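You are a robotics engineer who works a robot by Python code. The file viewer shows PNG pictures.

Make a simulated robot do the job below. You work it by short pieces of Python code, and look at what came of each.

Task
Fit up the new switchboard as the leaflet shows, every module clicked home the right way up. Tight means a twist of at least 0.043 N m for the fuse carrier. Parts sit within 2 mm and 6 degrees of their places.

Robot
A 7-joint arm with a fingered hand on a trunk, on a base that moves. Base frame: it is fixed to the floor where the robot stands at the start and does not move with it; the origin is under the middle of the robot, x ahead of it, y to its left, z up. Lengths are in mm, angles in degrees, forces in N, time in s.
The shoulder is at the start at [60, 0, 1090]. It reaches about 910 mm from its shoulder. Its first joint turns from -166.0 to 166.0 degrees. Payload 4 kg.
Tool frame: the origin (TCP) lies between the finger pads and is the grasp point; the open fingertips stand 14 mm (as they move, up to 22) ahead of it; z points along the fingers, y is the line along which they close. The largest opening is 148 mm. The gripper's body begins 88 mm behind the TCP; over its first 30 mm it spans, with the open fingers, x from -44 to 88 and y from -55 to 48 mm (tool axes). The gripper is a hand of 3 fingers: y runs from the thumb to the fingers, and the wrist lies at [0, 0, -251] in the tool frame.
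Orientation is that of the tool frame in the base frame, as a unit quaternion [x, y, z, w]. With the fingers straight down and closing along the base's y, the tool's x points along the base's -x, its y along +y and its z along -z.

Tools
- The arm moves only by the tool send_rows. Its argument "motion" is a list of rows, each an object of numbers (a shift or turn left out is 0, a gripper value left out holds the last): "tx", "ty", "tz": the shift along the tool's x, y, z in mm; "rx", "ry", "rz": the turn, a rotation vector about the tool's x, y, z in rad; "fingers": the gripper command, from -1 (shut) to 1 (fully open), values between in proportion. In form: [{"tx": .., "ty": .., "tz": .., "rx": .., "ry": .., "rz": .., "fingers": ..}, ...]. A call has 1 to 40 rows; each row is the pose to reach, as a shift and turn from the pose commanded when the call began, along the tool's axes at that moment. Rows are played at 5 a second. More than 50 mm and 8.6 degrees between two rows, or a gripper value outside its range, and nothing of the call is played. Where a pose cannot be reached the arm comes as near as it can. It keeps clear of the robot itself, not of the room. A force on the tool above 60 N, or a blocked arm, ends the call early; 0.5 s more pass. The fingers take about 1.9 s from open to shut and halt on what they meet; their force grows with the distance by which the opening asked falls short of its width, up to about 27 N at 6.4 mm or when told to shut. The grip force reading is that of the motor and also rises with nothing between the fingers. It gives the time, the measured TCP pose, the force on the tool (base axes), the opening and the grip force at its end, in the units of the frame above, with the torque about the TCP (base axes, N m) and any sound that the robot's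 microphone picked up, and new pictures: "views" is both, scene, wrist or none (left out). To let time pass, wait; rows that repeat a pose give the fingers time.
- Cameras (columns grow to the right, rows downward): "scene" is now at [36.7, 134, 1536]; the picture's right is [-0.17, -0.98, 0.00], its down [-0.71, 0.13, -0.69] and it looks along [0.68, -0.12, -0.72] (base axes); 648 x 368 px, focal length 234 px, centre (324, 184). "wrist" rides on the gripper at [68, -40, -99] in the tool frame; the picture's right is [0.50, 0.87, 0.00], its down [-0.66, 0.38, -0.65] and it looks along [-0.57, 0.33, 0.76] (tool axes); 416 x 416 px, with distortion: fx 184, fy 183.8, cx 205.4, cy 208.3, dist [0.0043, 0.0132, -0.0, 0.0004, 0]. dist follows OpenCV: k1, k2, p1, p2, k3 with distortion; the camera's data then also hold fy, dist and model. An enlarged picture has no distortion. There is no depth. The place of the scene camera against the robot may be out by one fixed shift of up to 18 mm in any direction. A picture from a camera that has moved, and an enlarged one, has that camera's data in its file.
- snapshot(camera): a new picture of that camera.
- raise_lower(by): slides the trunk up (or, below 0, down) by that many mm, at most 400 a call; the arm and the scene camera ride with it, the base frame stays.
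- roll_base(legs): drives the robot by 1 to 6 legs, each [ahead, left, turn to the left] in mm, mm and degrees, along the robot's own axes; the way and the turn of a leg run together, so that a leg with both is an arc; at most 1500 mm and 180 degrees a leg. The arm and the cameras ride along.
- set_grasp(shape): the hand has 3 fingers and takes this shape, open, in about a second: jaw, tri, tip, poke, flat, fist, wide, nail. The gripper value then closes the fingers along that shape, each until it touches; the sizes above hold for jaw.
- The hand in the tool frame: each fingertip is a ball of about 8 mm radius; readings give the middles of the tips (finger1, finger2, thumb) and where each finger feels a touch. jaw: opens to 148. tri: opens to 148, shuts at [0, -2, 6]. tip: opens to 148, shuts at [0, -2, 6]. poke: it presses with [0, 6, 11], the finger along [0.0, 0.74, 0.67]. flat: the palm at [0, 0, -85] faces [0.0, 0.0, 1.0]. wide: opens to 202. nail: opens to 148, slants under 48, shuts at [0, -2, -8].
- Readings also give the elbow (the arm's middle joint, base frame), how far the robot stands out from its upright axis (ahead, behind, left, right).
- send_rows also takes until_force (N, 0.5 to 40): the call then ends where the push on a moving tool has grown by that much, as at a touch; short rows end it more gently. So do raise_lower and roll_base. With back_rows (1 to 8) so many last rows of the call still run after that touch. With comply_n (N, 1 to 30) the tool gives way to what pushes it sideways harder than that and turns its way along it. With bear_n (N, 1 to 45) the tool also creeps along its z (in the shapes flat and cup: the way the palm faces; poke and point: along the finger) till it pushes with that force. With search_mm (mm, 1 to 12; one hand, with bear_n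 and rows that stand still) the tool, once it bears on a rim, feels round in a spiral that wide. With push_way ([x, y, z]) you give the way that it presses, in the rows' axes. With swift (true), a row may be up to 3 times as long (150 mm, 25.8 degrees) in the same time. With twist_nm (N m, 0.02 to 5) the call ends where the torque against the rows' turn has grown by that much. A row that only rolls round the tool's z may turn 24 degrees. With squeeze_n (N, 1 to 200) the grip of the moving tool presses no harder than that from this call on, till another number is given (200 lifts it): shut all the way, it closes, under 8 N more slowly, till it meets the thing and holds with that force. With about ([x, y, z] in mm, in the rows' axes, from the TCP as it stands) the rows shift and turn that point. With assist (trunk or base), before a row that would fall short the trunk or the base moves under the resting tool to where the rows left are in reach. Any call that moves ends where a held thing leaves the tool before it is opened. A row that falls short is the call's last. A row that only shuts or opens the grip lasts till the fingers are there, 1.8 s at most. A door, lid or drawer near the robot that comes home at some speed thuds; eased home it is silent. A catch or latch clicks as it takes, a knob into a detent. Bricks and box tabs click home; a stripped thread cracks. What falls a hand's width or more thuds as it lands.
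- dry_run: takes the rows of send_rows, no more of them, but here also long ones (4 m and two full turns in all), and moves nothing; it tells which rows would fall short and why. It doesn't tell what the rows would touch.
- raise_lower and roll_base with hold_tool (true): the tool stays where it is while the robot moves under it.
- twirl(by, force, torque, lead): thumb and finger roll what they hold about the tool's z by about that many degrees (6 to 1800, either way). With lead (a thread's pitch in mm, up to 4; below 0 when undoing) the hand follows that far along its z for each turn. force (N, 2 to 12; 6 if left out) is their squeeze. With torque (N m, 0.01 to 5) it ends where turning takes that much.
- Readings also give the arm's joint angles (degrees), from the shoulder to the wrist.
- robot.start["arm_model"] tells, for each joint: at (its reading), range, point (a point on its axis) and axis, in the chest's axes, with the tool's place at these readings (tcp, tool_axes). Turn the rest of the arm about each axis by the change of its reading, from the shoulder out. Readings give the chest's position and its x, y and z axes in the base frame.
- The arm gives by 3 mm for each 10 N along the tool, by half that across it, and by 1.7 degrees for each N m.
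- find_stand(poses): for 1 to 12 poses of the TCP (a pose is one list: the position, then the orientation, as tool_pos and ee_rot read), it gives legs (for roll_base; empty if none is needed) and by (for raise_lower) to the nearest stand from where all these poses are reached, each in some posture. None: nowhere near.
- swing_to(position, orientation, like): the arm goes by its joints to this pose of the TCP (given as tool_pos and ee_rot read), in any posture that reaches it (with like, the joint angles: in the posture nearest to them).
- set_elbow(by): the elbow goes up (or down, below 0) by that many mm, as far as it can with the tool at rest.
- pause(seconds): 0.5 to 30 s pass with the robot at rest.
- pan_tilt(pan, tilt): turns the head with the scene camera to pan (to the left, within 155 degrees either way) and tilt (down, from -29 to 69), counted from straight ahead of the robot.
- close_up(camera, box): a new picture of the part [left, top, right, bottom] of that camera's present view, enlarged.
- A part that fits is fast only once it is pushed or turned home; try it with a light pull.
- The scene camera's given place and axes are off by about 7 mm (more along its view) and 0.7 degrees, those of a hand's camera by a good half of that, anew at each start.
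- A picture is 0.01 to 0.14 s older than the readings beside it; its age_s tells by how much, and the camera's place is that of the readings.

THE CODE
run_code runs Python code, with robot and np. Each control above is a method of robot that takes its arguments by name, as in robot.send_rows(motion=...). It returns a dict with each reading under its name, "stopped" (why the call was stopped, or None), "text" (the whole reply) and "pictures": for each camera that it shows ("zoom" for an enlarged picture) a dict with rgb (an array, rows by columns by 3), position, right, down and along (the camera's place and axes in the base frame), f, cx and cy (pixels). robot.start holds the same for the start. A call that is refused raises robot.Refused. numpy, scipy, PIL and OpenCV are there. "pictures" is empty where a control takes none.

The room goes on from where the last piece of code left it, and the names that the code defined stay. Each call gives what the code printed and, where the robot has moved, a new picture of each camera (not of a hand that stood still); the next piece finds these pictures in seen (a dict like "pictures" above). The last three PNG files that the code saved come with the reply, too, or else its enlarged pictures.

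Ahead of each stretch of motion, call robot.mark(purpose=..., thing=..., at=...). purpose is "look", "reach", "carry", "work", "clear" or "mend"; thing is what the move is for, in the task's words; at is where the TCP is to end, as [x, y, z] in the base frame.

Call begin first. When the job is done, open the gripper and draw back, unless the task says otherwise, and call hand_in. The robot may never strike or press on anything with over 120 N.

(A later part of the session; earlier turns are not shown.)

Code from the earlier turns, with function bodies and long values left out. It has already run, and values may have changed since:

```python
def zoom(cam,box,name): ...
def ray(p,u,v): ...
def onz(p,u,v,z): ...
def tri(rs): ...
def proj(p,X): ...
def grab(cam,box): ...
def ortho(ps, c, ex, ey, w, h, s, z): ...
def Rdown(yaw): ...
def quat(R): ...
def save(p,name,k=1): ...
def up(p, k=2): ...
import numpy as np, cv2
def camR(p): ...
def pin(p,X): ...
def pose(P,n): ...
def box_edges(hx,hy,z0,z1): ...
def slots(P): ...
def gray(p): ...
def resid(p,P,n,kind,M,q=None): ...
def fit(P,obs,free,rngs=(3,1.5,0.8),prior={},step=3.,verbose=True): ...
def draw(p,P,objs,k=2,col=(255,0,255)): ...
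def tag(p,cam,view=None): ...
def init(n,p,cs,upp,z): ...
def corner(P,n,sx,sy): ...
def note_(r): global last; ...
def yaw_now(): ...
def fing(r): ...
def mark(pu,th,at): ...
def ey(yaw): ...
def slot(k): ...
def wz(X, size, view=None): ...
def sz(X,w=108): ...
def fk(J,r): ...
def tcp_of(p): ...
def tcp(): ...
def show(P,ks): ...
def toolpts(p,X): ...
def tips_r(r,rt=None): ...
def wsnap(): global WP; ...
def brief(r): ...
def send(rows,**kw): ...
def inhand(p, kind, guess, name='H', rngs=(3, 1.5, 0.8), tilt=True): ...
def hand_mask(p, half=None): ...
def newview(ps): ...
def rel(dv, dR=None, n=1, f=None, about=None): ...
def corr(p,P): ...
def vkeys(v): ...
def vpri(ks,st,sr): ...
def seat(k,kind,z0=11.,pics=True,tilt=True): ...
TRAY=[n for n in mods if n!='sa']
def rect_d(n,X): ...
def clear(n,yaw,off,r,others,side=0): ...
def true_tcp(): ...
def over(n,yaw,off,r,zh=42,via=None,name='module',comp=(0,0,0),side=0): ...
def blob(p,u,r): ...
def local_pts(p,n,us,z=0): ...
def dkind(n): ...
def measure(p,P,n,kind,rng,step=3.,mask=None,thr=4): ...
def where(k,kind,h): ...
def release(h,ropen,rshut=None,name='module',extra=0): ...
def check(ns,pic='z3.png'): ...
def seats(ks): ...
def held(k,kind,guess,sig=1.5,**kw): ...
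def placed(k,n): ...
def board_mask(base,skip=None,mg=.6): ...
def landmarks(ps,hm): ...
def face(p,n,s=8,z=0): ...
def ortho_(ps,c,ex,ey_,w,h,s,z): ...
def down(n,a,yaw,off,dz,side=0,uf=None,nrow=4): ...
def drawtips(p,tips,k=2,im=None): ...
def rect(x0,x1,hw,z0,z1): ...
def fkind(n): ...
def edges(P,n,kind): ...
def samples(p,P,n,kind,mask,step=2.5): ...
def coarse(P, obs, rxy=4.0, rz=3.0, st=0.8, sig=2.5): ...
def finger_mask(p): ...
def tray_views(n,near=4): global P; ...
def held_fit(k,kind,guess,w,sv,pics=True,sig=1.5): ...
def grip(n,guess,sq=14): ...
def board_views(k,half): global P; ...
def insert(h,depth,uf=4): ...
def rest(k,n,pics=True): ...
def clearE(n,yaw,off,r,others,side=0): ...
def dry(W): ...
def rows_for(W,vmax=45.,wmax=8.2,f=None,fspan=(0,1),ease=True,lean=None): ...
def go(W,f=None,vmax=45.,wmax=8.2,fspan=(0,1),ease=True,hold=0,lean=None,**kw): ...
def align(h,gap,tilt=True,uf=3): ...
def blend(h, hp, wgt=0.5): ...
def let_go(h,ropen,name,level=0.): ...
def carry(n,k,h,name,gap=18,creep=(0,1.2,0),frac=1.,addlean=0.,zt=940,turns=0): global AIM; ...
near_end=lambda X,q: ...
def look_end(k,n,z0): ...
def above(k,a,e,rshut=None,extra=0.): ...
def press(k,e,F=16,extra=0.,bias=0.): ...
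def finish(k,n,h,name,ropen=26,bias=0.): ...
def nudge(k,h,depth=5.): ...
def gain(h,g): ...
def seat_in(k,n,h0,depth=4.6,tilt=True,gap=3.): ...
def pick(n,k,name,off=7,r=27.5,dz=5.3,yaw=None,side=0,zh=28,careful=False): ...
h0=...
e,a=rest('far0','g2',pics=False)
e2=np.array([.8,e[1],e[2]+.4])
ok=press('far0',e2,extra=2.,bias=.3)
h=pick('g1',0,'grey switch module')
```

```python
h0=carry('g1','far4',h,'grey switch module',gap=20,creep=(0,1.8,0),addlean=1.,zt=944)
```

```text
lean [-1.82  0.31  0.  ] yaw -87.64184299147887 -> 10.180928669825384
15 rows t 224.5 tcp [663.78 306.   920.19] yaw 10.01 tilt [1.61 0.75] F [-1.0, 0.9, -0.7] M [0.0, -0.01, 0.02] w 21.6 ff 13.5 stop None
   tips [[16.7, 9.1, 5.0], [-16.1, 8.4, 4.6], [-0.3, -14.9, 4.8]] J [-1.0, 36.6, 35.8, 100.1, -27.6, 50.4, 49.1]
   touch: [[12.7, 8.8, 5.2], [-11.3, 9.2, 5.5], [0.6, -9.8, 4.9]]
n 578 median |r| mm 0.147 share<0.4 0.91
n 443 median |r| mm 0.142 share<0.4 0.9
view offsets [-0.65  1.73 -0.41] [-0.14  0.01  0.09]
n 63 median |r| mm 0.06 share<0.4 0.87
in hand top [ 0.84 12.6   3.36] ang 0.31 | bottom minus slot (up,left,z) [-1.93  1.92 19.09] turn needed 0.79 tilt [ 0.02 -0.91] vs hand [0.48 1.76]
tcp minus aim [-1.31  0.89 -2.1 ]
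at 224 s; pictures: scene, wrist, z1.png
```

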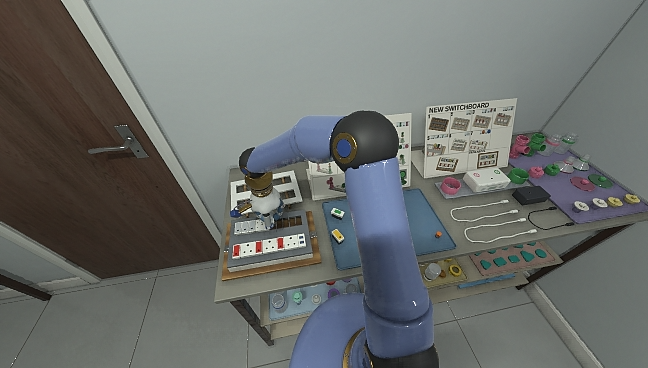

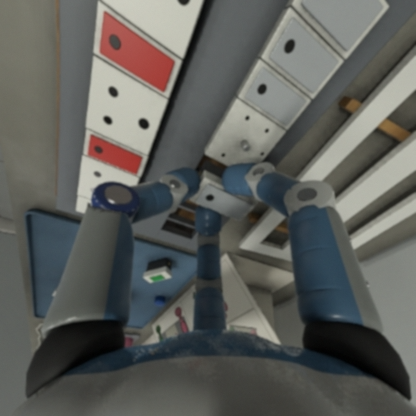

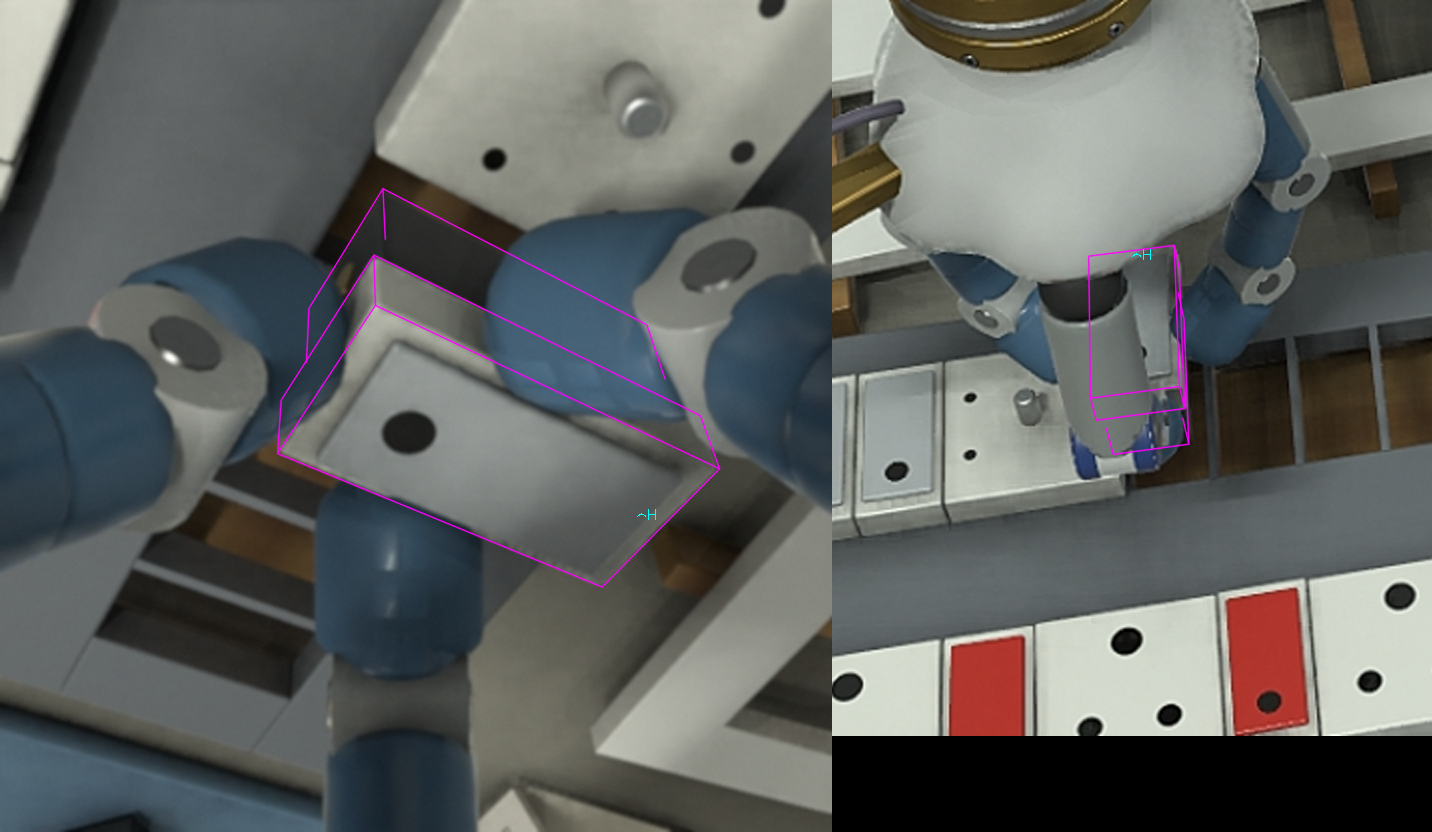

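```python
h,ok=seat_in('far4','g1',h0,depth=5.2)
if ok: ok=finish('far4','g1',h,'grey switch module',ropen=24.5,bias=-.3)
print(ok)
```

```text
4 rows t 225.8 tcp [666.65 305.21 905.19] yaw 10.92 tilt [1.8  0.86] F [0.2, -0.2, 0.1] M [0.0, 0.02, 0.0] w 21.4 ff 13.8 stop None
   tips [[17.5, 10.3, 5.6], [-16.1, 8.4, 4.6], [-0.3, -14.9, 4.8]] J [-1.2, 38.1, 35.0, 100.4, -28.7, 48.7, 48.6]
   touch: [[10.7, 9.9, 4.8], [-10.7, 9.8, 5.0], [0.1, -9.8, 5.1]]
n 496 median |r| mm 0.132 share<0.4 0.83
n 421 median |r| mm 0.146 share<0.4 0.91
view offsets [-0.62  0.91  1.02] [-0.11 -0.06  0.08]
n 41 median |r| mm 0.027 share<0.4 1.0
in hand top [ 0.36 13.03  3.97] ang 0.07 | bottom minus slot (up,left,z) [ 1.32 -0.41  4.98] turn needed 0.12 tilt [-0.47 -1.08] vs hand [0.59 1.46]
blended e [ 1.24 -0.44  4.97] turn -0.01
5 rows t 227.3 tcp [667.54 305.2  900.28] yaw 10.86 tilt [1.66 0.83] F [-1.3, 0.0, 1.0] M [-0.02, 0.03, -0.02] w 21.9 ff 13.9 stop stopped in row 5: the force on the tool changed by as much as was asked; the commanded pose now lies on the row's line, as far along as the tool got
   tips [[17.5, 10.3, 5.6], [-16.1, 8.4, 4.6], [-0.3, -14.9, 4.8]] J [-1.6, 38.6, 34.6, 100.5, -28.9, 48.1, 48.9]
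   touch: [[11.0, 11.2, 5.8], [-10.5, 8.9, 4.6], [-0.2, -9.9, 4.2]]
   stopped in row 5: the force on the tool changed by as much as was asked; the commanded pose now lies on the row's line, as far along as the tool got
n 530 median |r| mm 0.134 share<0.4 0.84
n 415 median |r| mm 0.145 share<0.4 0.9
view offsets [-2.    1.37  0.52] [-0.08 -0.03  0.13]
n 43 median |r| mm 0.024 share<0.4 0.95
in hand top [ 0.37 13.2   4.09] ang 0.17 | bottom minus slot (up,left,z) [ 0.5   0.38 -0.58] turn needed 0.08 tilt [ 0.67 -1.58] vs hand [1.08 2.46]
False
at 227 s; pictures: scene, wrist, z1.png
```

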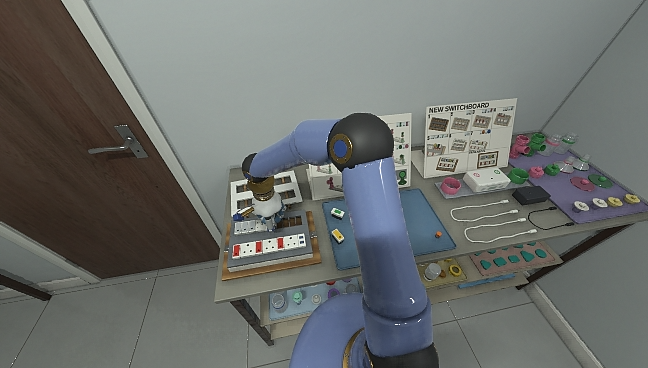

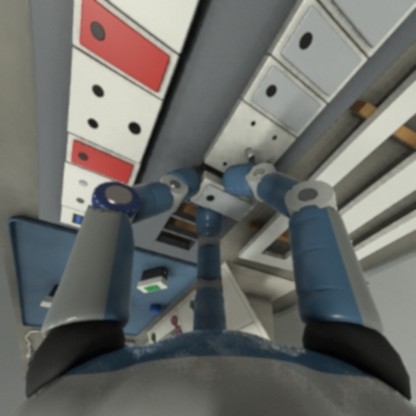

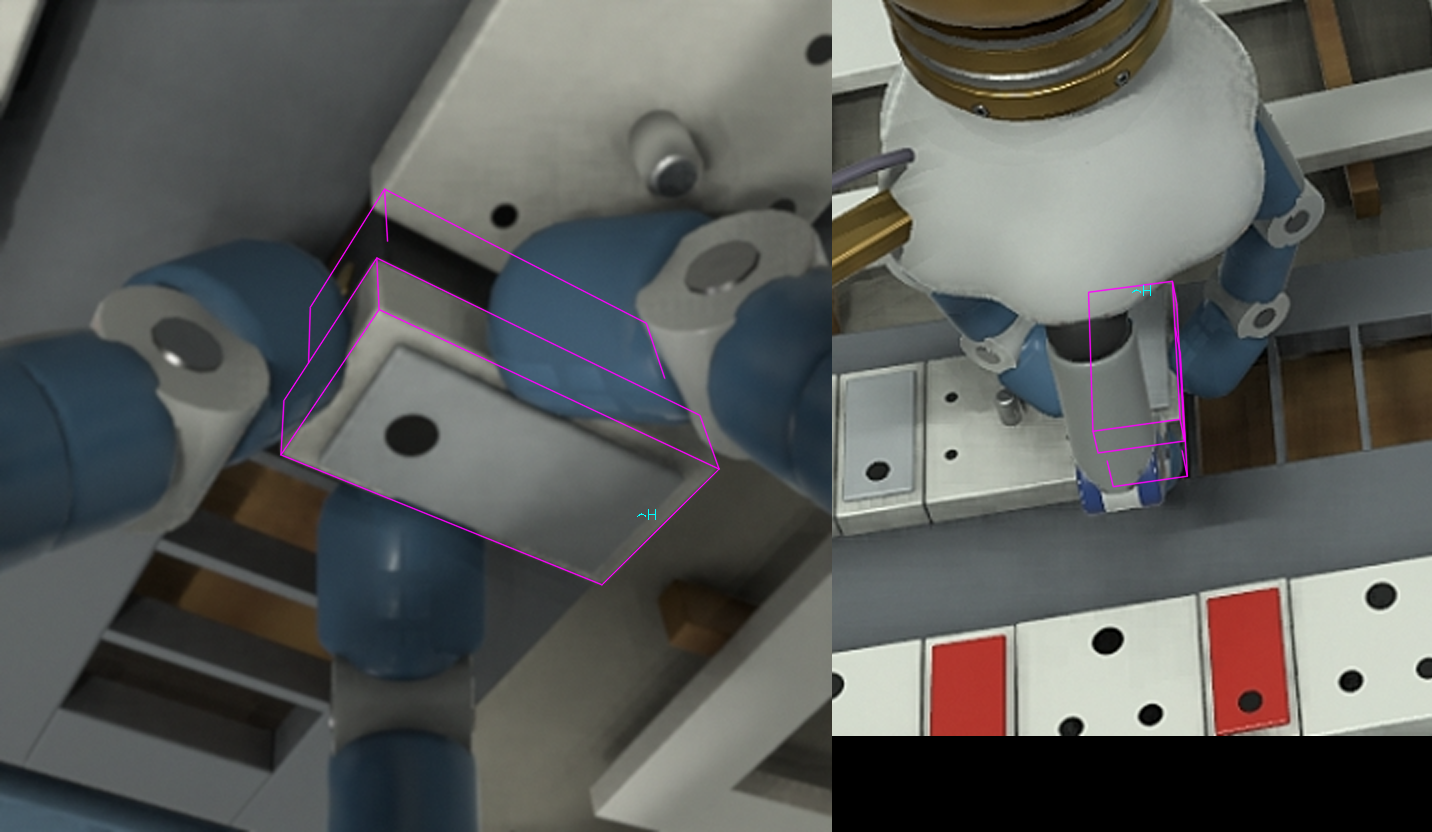

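```python
hh=dict(h);hh['b']=h['b']+(h['b']-h['s'])*[.6,.6,0]
h,ok=nudge('far4',hh,depth=5.);print(ok)
if ok: ok=finish('far4','g1',h,'grey switch module',ropen=24.5,bias=-.3)
print(ok)
```

```text
4 rows t 228.6 tcp [666.47 305.08 896.59] yaw 10.89 tilt [1.71 0.98] F [-0.6, -0.4, 2.6] M [0.02, 0.0, 0.0] w 22.0 ff 14.3 stop None
   tips [[16.0, 10.0, 4.8], [-16.1, 8.4, 4.6], [-0.3, -14.9, 4.8]] J [-1.7, 38.8, 34.3, 100.8, -29.2, 47.5, 49.1]
   touch: [[11.3, 10.0, 5.3], [-11.8, 9.3, 5.6], [-0.3, -10.5, 4.7]]
n 434 median |r| mm 0.1 share<0.4 0.86
n 405 median |r| mm 0.142 share<0.4 0.91
view offsets [-1.5   0.91  0.96] [-0.15 -0.02  0.09]
n 40 median |r| mm 0.029 share<0.4 0.98
in hand top [ 0.29 13.22  3.7 ] ang 0.22 | bottom minus slot (up,left,z) [ 0.46  0.12 -3.41] turn needed -0.01 tilt [-0.53 -2.08] vs hand [1.45 1.33]
True
1 rows t 229.9 tcp [667.46 305.57 895.86] yaw 10.86 tilt [1.72 0.81] F [-0.2, 0.3, 0.0] M [0.02, 0.01, 0.0] w 33.9 ff 0.1 stop None
   tips [[20.6, 12.6, 5.5], [-20.9, 10.9, 6.4], [-0.3, -24.0, 5.2]] J [-1.8, 38.8, 34.2, 100.8, -29.2, 47.5, 49.1]
   mean force: [-0.66, -0.01, 0.85]
n 461 median |r| mm 0.117 share<0.4 0.85
n 404 median |r| mm 0.141 share<0.4 0.9
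view offsets [-2.16  0.44  1.07] [-0.13 -0.08  0.06]
n 78 median |r| mm 0.028 share<0.4 1.0
far4 top minus slot [-0.12 -0.93 25.43] turn -0.13 tilt [-0.83 -1.7 ]
5 rows t 232.2 tcp [676.62 307.6  914.3 ] yaw 10.76 tilt [-0.14 -0.22] F [0.5, -0.3, 0.4] M [-0.01, 0.01, -0.04] w 0.0 ff 14.1 stop None
   tips [[5.4, 3.5, 6.2], [-6.5, 3.1, 5.2], [0.2, -7.1, 6.0]] J [-1.5, 39.8, 35.0, 95.2, -27.1, 53.9, 46.0]
n 584 median |r| mm 0.133 share<0.4 0.86
n 494 median |r| mm 0.164 share<0.4 0.9
view offsets [0.61 0.87 0.81] [-0.11 -0.1   0.11]
tips off the top centre [-0.51 -0.23  0.  ]
12 rows t 234.7 tcp [676.89 309.19 898.01] yaw 10.88 tilt [-0.12 -0.11] F [-0.3, -0.4, 2.7] M [0.01, 0.0, -0.01] w 0.0 ff 13.9 stop stopped in row 10: the force on the tool changed by as much as was asked; the commanded pose now lies on the row's line, as far along as the tool got
   tips [[5.4, 3.5, 6.2], [-6.5, 3.1, 5.2], [0.0, -6.2, 4.9]] J [-2.4, 41.3, 33.8, 95.7, -27.8, 51.7, 46.6]
   heard: snap
   stopped in row 10: the force on the tool changed by as much as was asked; the commanded pose now lies on the row's line, as far along as the tool got
snap True
True
at 235 s; pictures: scene, wrist, z1.png, z2.png
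```

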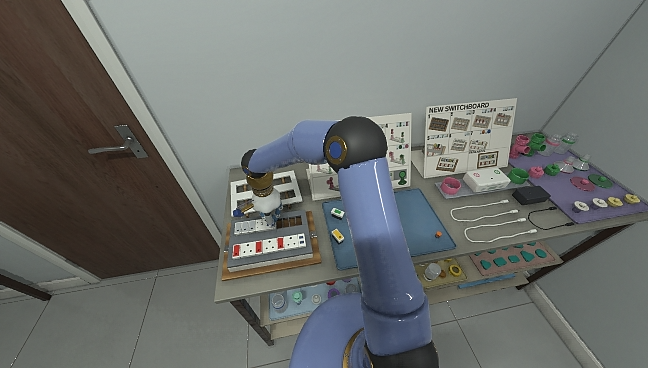

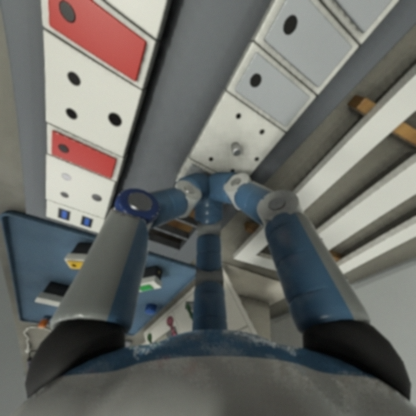

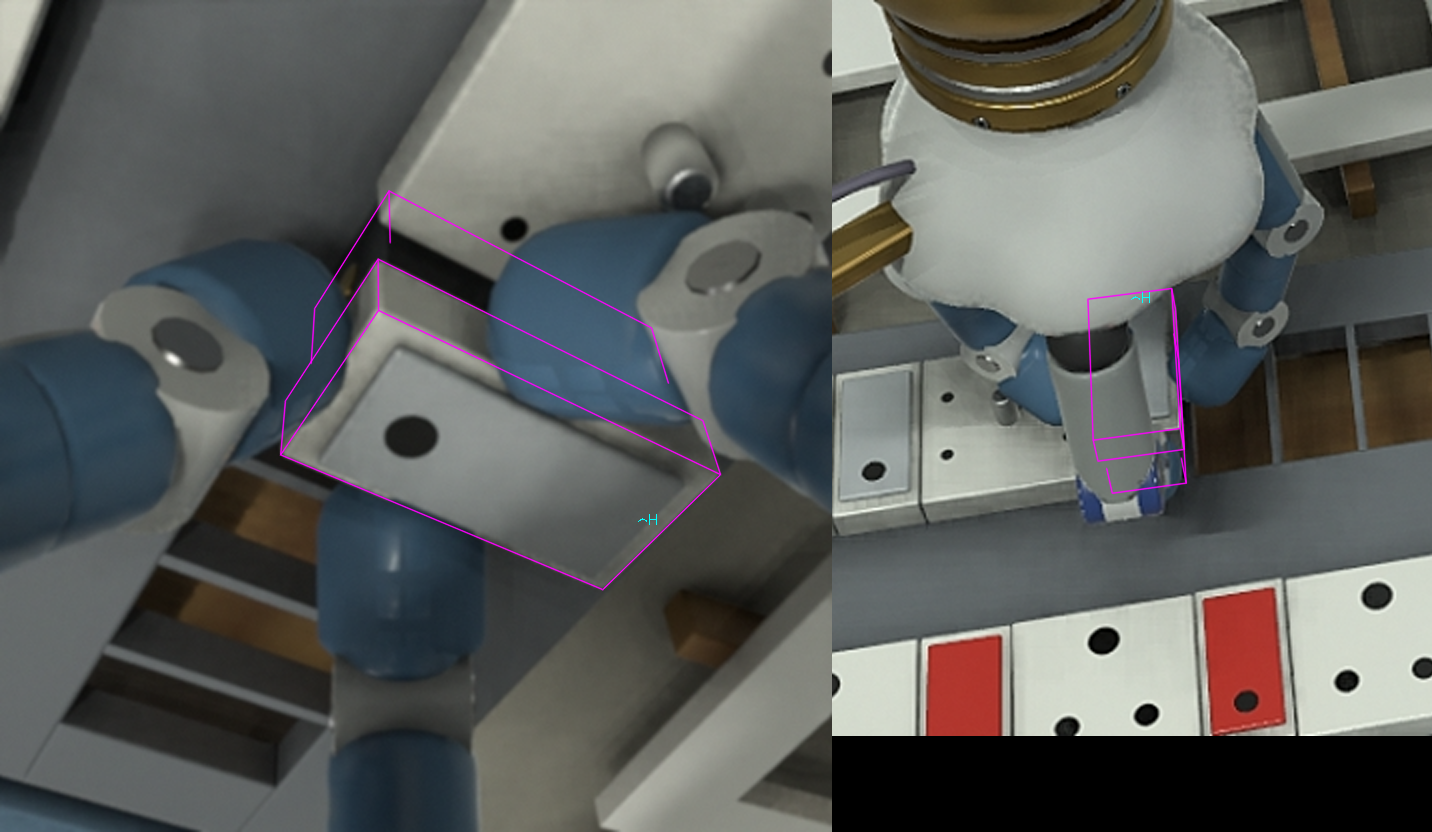

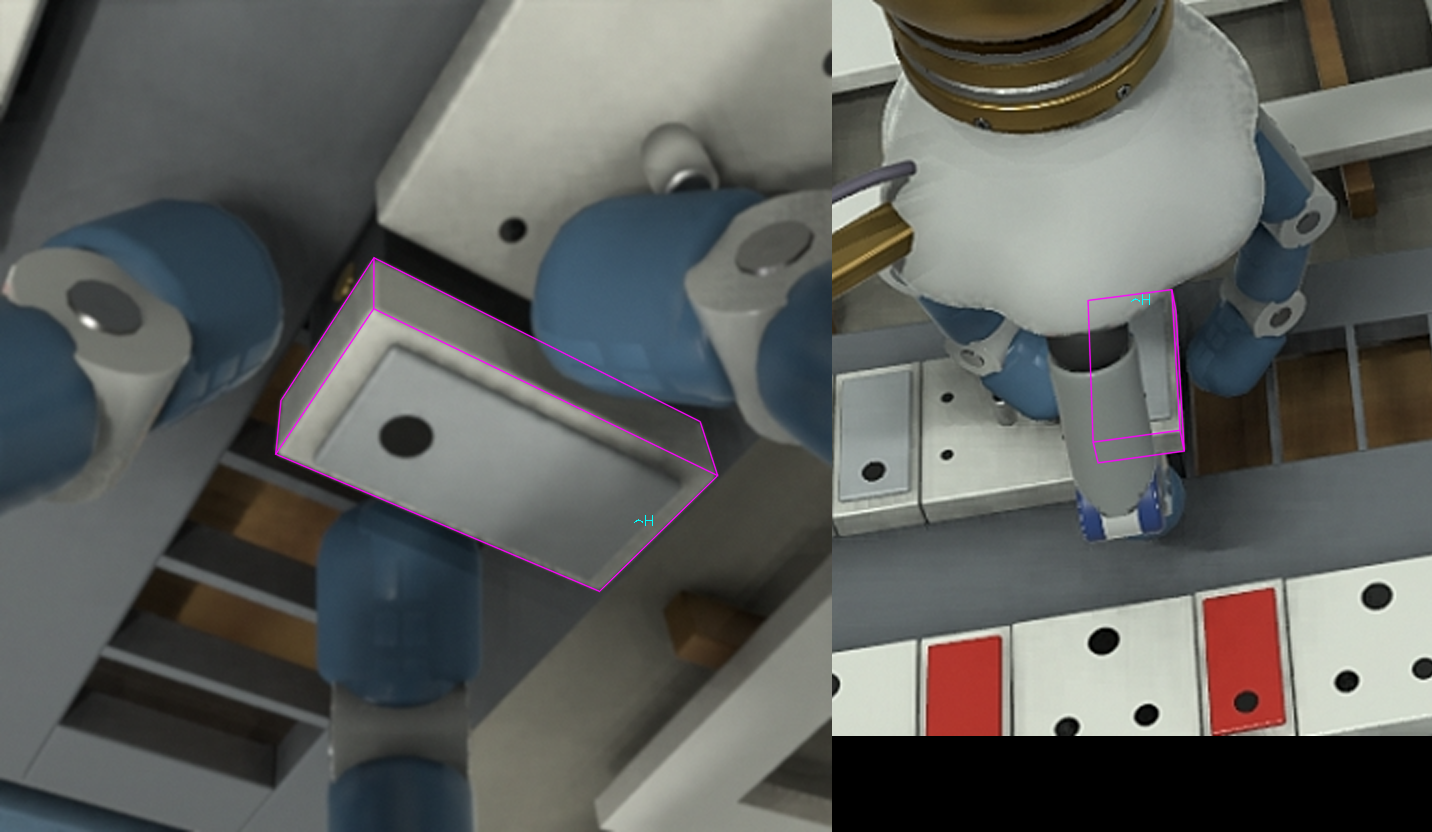

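```python
from PIL import Image
def zoom(box,cam='scene'):
    return robot.close_up(camera=cam,box=box)['pictures']['zoom']
z=zoom([420,95,520,180]);Image.fromarray(z['rgb']).resize((z['rgb'].shape[1]*2,z['rgb'].shape[0]*2),Image.LANCZOS).save('z1.png')
z=zoom([420,135,500,180]);Image.fromarray(z['rgb']).resize((z['rgb'].shape[1]*2,z['rgb'].shape[0]*2),Image.LANCZOS).save('z2.png')
check(['yel','grn'])
```

```text
yel edge points on the outline 45 of 46
grn edge points on the outline 46 of 46
at 235 s; pictures: z1.png, z2.png, z3.png
```

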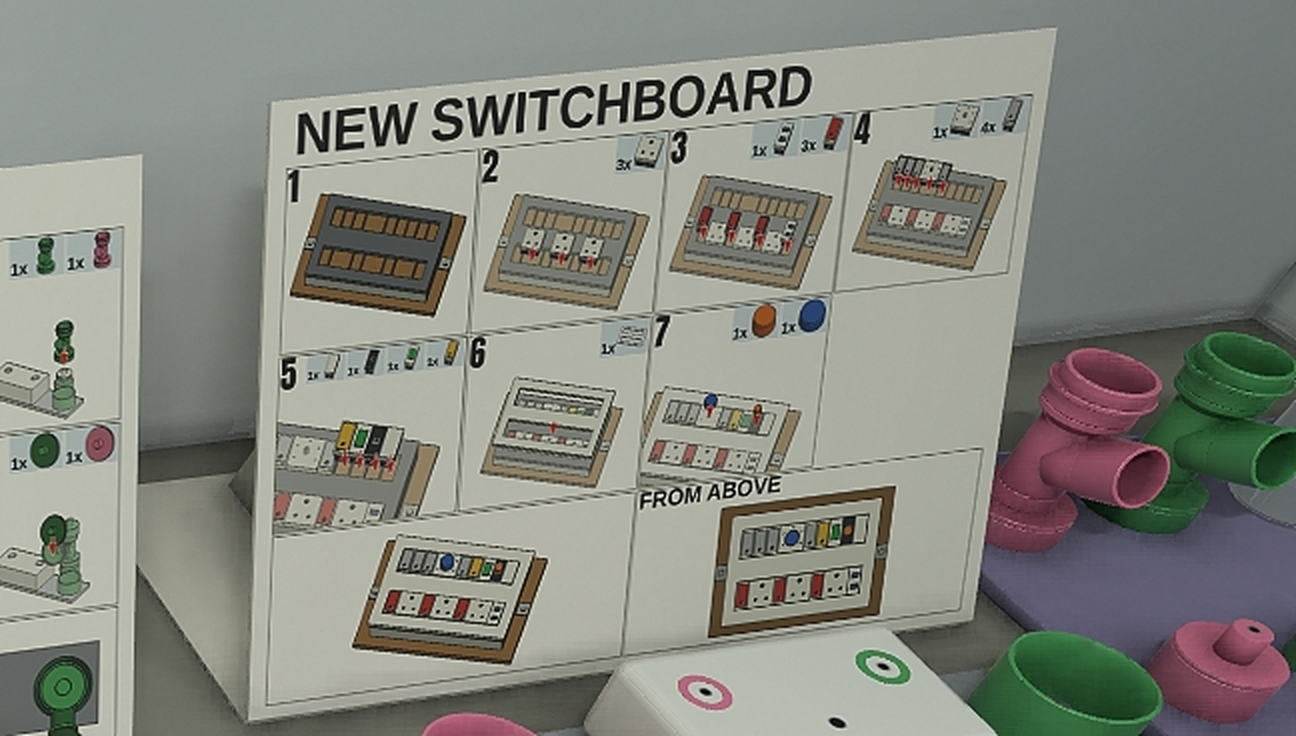

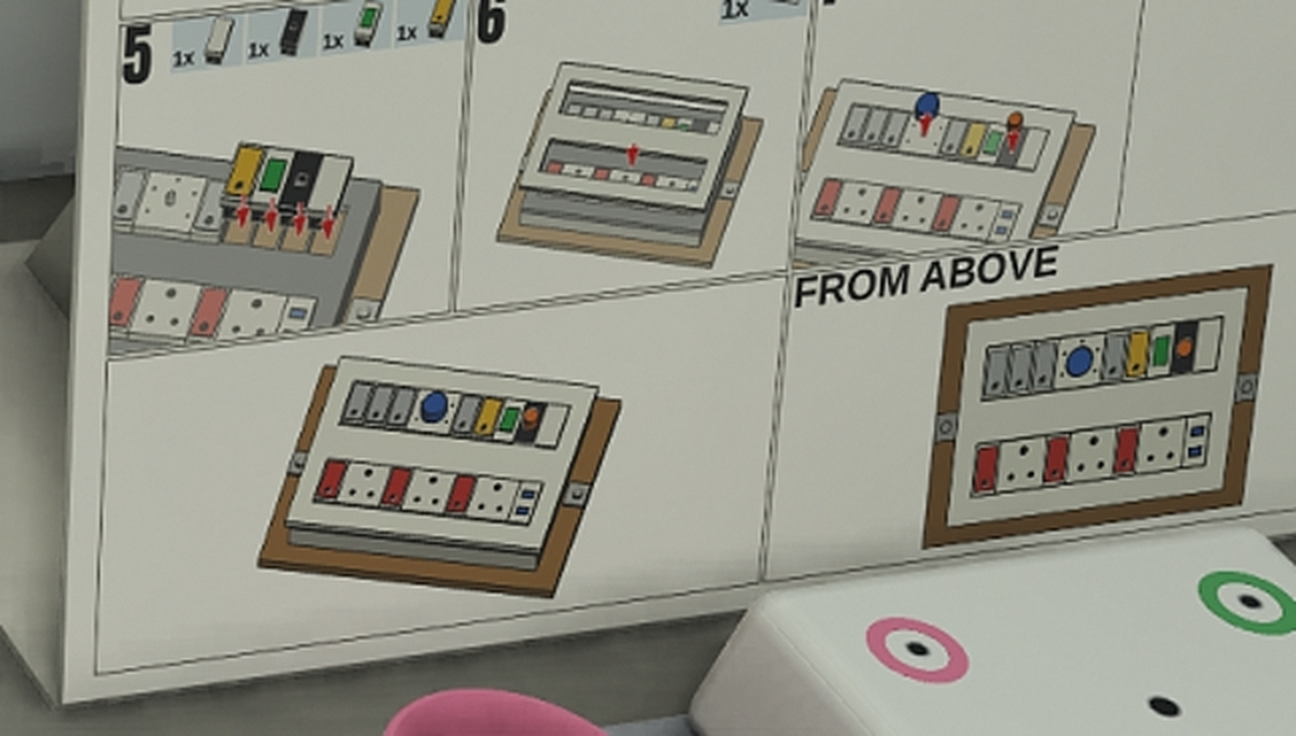

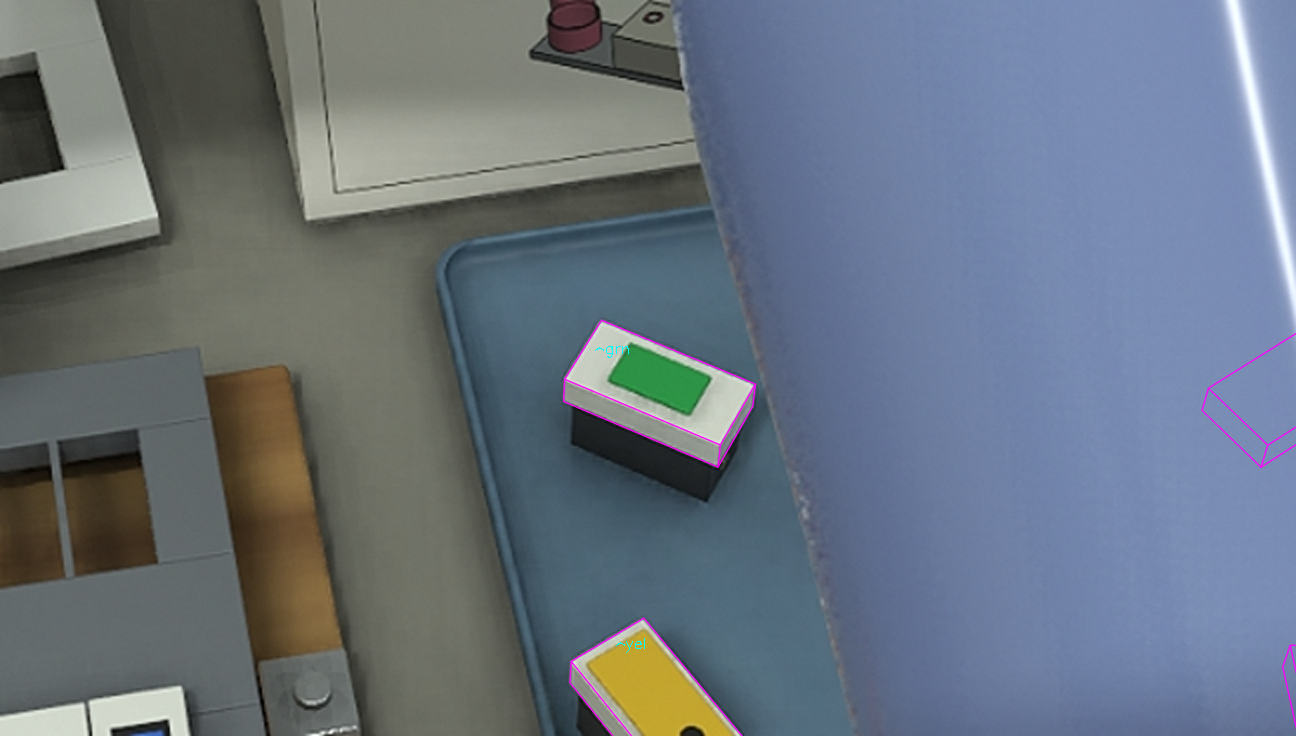

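```python
h=pick('yel',0,'yellow switch module')
```

```text
yel yaw 34.38338630857615 [(47.3, 'grn', 4.3), (84.3, 'grn', 4.3), (96.3, 'grn', 4.3)]
7 rows t 236.6 tcp [642.34  79.19 884.91] yaw 34.59 tilt [0.05 0.1 ] F [0.7, 0.0, 0.0] M [-0.04, -0.04, 0.01] w 38.5 ff 0.0 stop None
   tips [[24.0, 13.2, 5.8], [-24.6, 14.2, 6.6], [0.2, -27.0, 6.4]] J [33.6, 27.6, 39.2, 125.2, -29.4, 36.5, 2.3]
n 163 median |r| mm 0.094 share<0.4 0.87
view offset [ 0.62  0.72 -0.39] module moved [ 0.17 -0.02  0.12]
tcp minus aim [ 1.94 -1.72  1.93]
4 rows t 238.1 tcp [640.83  79.44 859.03] yaw 34.45 tilt [ 0.16 -0.06] F [-0.2, -0.1, -0.4] M [-0.01, 0.03, 0.0] w 38.5 ff 0.1 stop None
   tips [[24.0, 13.2, 5.8], [-24.6, 14.2, 6.6], [0.2, -27.0, 6.4]] J [30.1, 30.6, 35.3, 126.1, -33.2, 32.6, 5.8]
n 127 median |r| mm 0.063 share<0.4 0.82
view offset [-0.44  1.25 -0.24] module moved [-0.13  0.09 -0.17]
module top in tool [0.45 8.11 4.22] yaw err 0.07
1 rows t 239.6 tcp [640.87  79.52 859.16] yaw 34.46 tilt [ 0.17 -0.08] F [0.4, -0.2, -0.1] M [-0.01, 0.01, -0.02] w 23.7 ff 14.3 stop None
   tips [[16.2, 9.5, 5.3], [-15.9, 8.7, 5.0], [0.4, -17.6, 4.5]] J [30.1, 30.6, 35.3, 126.1, -33.2, 32.6, 5.8]
   mean force: [-0.08, -0.09, 0.01]
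   touch: [[12.4, 8.8, 4.9], [-10.2, 9.2, 4.6], [0.1, -12.4, 5.6]]
n 71 median |r| mm 0.038 share<0.4 0.82
in hand top [ 0.61 10.85  3.35] ang 0.08 | bottom minus slot (up,left,z) [  13.24 -293.05  -41.89] turn needed -23.44 tilt [0.31 0.54] vs hand [-0.21  0.6 ]
at 240 s; pictures: scene, wrist, z2.png, z1.png
```

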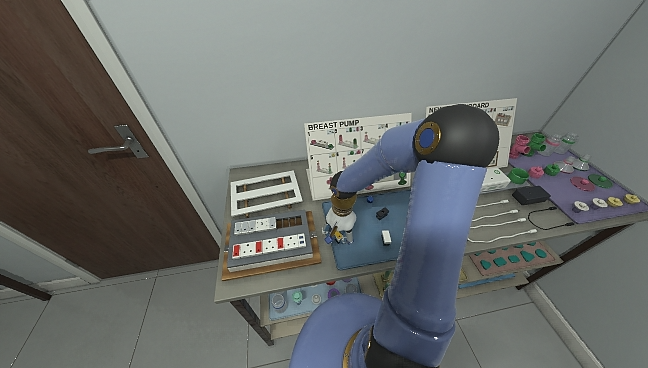

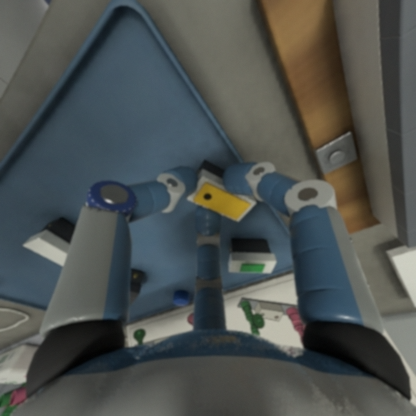

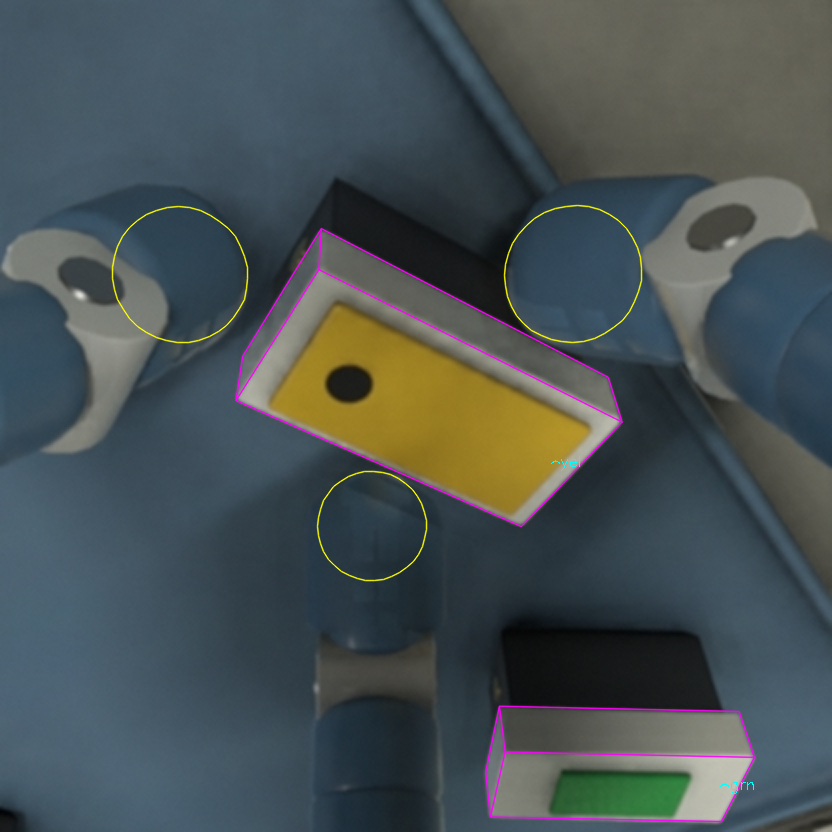

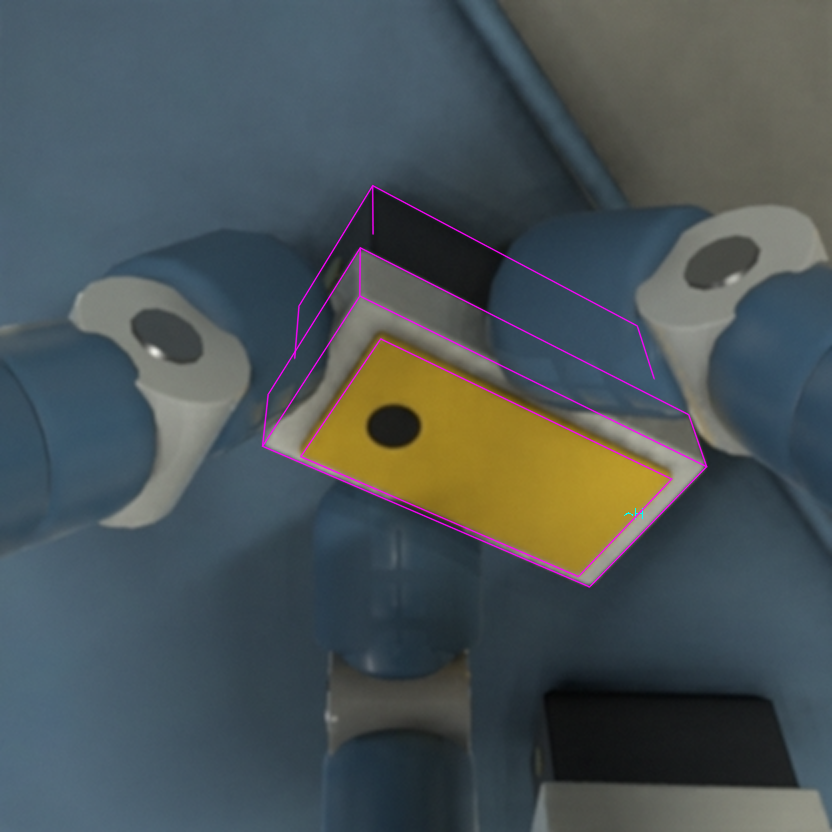

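```python
h0=carry('yel','far5',h,'yellow switch module',gap=20,creep=(0,1.8,0),addlean=1.,zt=944)
```

```text
lean [-1.6   0.11  0.  ] yaw 34.464615014316024 -> 11.026995704017814
8 rows t 241.8 tcp [667.61 286.51 915.8 ] yaw 10.93 tilt [1.13 0.33] F [-0.2, 0.5, 0.8] M [0.02, -0.04, 0.01] w 23.7 ff 13.5 stop None
   tips [[16.2, 9.5, 5.3], [-15.7, 7.4, 5.5], [0.4, -17.6, 4.5]] J [0.9, 35.6, 34.6, 101.8, -26.5, 49.6, 45.2]
   touch: [[11.6, 9.1, 4.9], [-10.2, 8.3, 5.2], [-0.1, -12.4, 4.7]]
n 533 median |r| mm 0.151 share<0.4 0.92
n 425 median |r| mm 0.177 share<0.4 0.89
view offsets [ 0.07 -1.03  1.28] [-0.22 -0.08  0.16]
n 88 median |r| mm 0.082 share<0.4 0.88
in hand top [ 0.58 11.18  3.16] ang 0.02 | bottom minus slot (up,left,z) [-3.12  1.28 16.43] turn needed 0.16 tilt [-0.14 -0.17] vs hand [0.06 1.04]
tcp minus aim [-1.39  0.94 -3.64]
at 242 s; pictures: scene, wrist, z1.png
```

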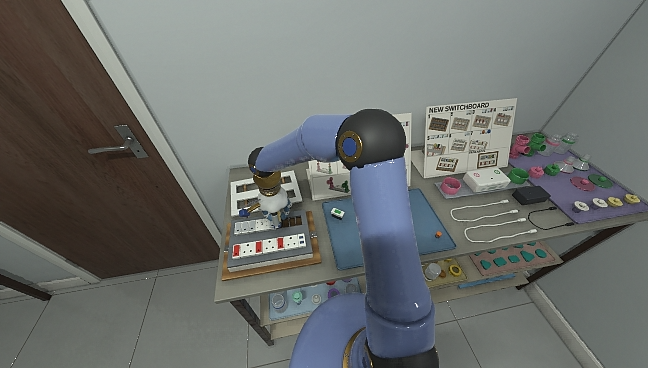

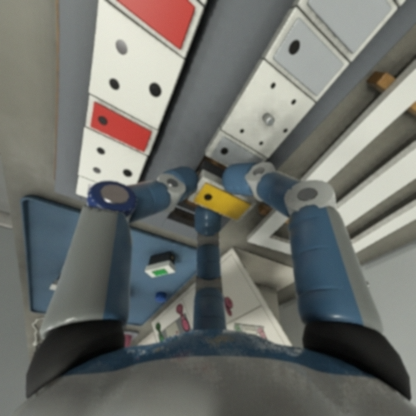

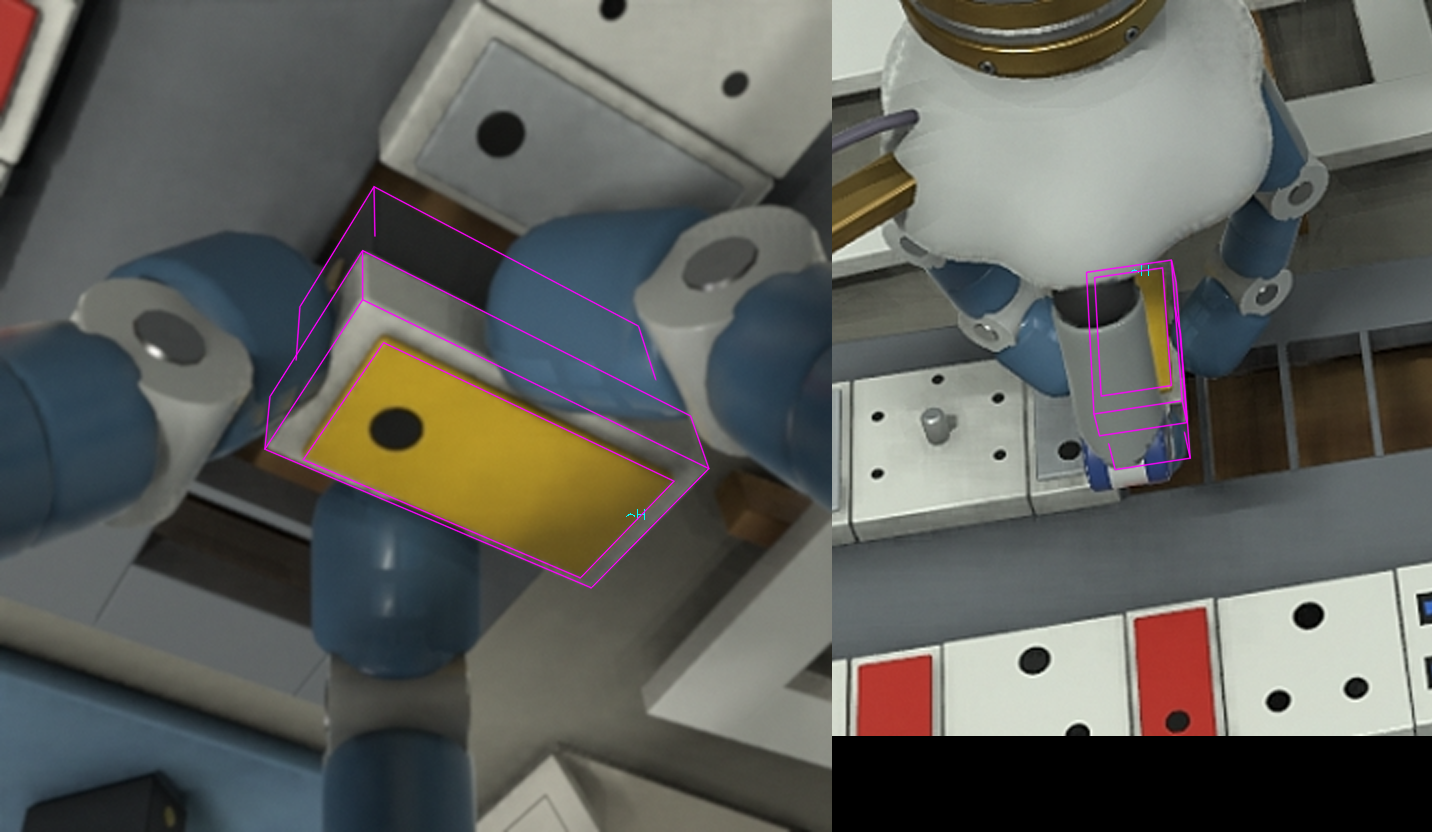

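```python
h,ok=seat_in('far5','yel',h0,depth=4.2)
if ok: ok=finish('far5','yel',h,'yellow switch module',ropen=25.5,bias=-.3)
print(ok)
```

```text
4 rows t 243.0 tcp [670.93 284.72 906.21] yaw 11.06 tilt [1.24 0.33] F [1.1, 0.0, 0.1] M [-0.01, 0.0, 0.02] w 23.4 ff 13.8 stop None
   tips [[16.2, 9.5, 5.3], [-15.1, 8.4, 5.6], [0.4, -17.6, 4.5]] J [1.4, 37.3, 35.2, 101.6, -28.4, 48.9, 46.2]
   touch: [[12.2, 8.7, 5.2], [-10.7, 8.8, 4.8], [0.0, -11.6, 4.9]]
n 471 median |r| mm 0.134 share<0.4 0.89
n 420 median |r| mm 0.175 share<0.4 0.89
view offsets [0.23 0.86 0.19] [-0.18 -0.04  0.16]
n 59 median |r| mm 0.062 share<0.4 0.83
in hand top [ 0.6  11.45  3.3 ] ang 0.44 | bottom minus slot (up,left,z) [0.77 0.86 5.64] turn needed -0.40 tilt [-0.5  -0.39] vs hand [0.3  0.78]
blended e [0.71 0.8  5.64] turn -0.19
5 rows t 244.3 tcp [670.25 283.06 896.26] yaw 10.98 tilt [1.24 0.28] F [-0.7, 0.3, 1.4] M [0.0, -0.02, -0.01] w 23.3 ff 14.8 stop None
   tips [[16.9, 10.2, 5.0], [-15.1, 8.4, 5.6], [-0.5, -16.1, 5.1]] J [1.0, 38.1, 34.5, 102.2, -29.0, 47.6, 46.7]
   touch: [[11.6, 10.2, 5.6], [-10.4, 8.7, 5.4], [0.5, -10.2, 5.2]]
n 483 median |r| mm 0.131 share<0.4 0.88
n 406 median |r| mm 0.165 share<0.4 0.89
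view offsets [0.09 1.59 1.14] [-0.17 -0.04  0.19]
n 56 median |r| mm 0.043 share<0.4 0.8
in hand top [ 0.58 11.53  2.91] ang -0.24 | bottom minus slot (up,left,z) [-0.26  0.23 -2.97] turn needed 0.36 tilt [-0.25 -0.69] vs hand [0.66 1.03]
1 rows t 245.5 tcp [670.34 282.87 895.95] yaw 10.97 tilt [1.24 0.29] F [-0.2, -0.2, 1.2] M [0.04, 0.0, 0.03] w 33.4 ff 0.0 stop None
   tips [[21.9, 11.1, 5.0], [-21.0, 12.5, 6.3], [-0.3, -21.6, 4.6]] J [1.0, 38.1, 34.5, 102.2, -29.0, 47.5, 46.7]
   mean force: [-0.25, 0.06, 0.86]
n 475 median |r| mm 0.147 share<0.4 0.87
n 391 median |r| mm 0.178 share<0.4 0.9
view offsets [0.16 1.58 1.15] [-0.19 -0.06  0.11]
n 104 median |r| mm 0.047 share<0.4 0.83
far5 top minus slot [ 1.77 -0.27 25.7 ] turn -0.12 tilt [ 3.56 -0.75]
5 rows t 247.8 tcp [682.77 287.95 916.91] yaw 11.07 tilt [-0.02 -0.12] F [0.2, 0.2, 0.0] M [0.01, 0.0, 0.0] w 0.0 ff 14.0 stop None
   tips [[5.0, 3.5, 5.3], [-6.0, 3.6, 6.2], [0.1, -6.1, 6.3]] J [1.4, 38.6, 35.3, 97.1, -26.9, 53.1, 43.8]
n 572 median |r| mm 0.111 share<0.4 0.9
n 493 median |r| mm 0.165 share<0.4 0.89
view offsets [-0.07  0.37 -0.06] [-0.14 -0.05  0.17]
tips off the top centre [-0.93  0.82  0.  ]
13 rows t 250.3 tcp [683.8  287.14 897.44] yaw 10.99 tilt [-0.01 -0.14] F [0.6, 0.1, 2.2] M [0.04, -0.02, 0.0] w 0.0 ff 14.0 stop stopped in row 10: the force on the tool changed by as much as was asked; the commanded pose now lies on the row's line, as far along as the tool got
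   tips [[5.0, 3.5, 5.3], [-6.0, 3.6, 6.2], [0.1, -6.1, 6.3]] J [0.4, 40.3, 33.9, 97.6, -27.9, 50.8, 44.4]
   heard: snap
   stopped in row 10: the force on the tool changed by as much as was asked; the commanded pose now lies on the row's line, as far along as the tool got
snap True
True
at 250 s; pictures: scene, wrist, z1.png, z2.png
```

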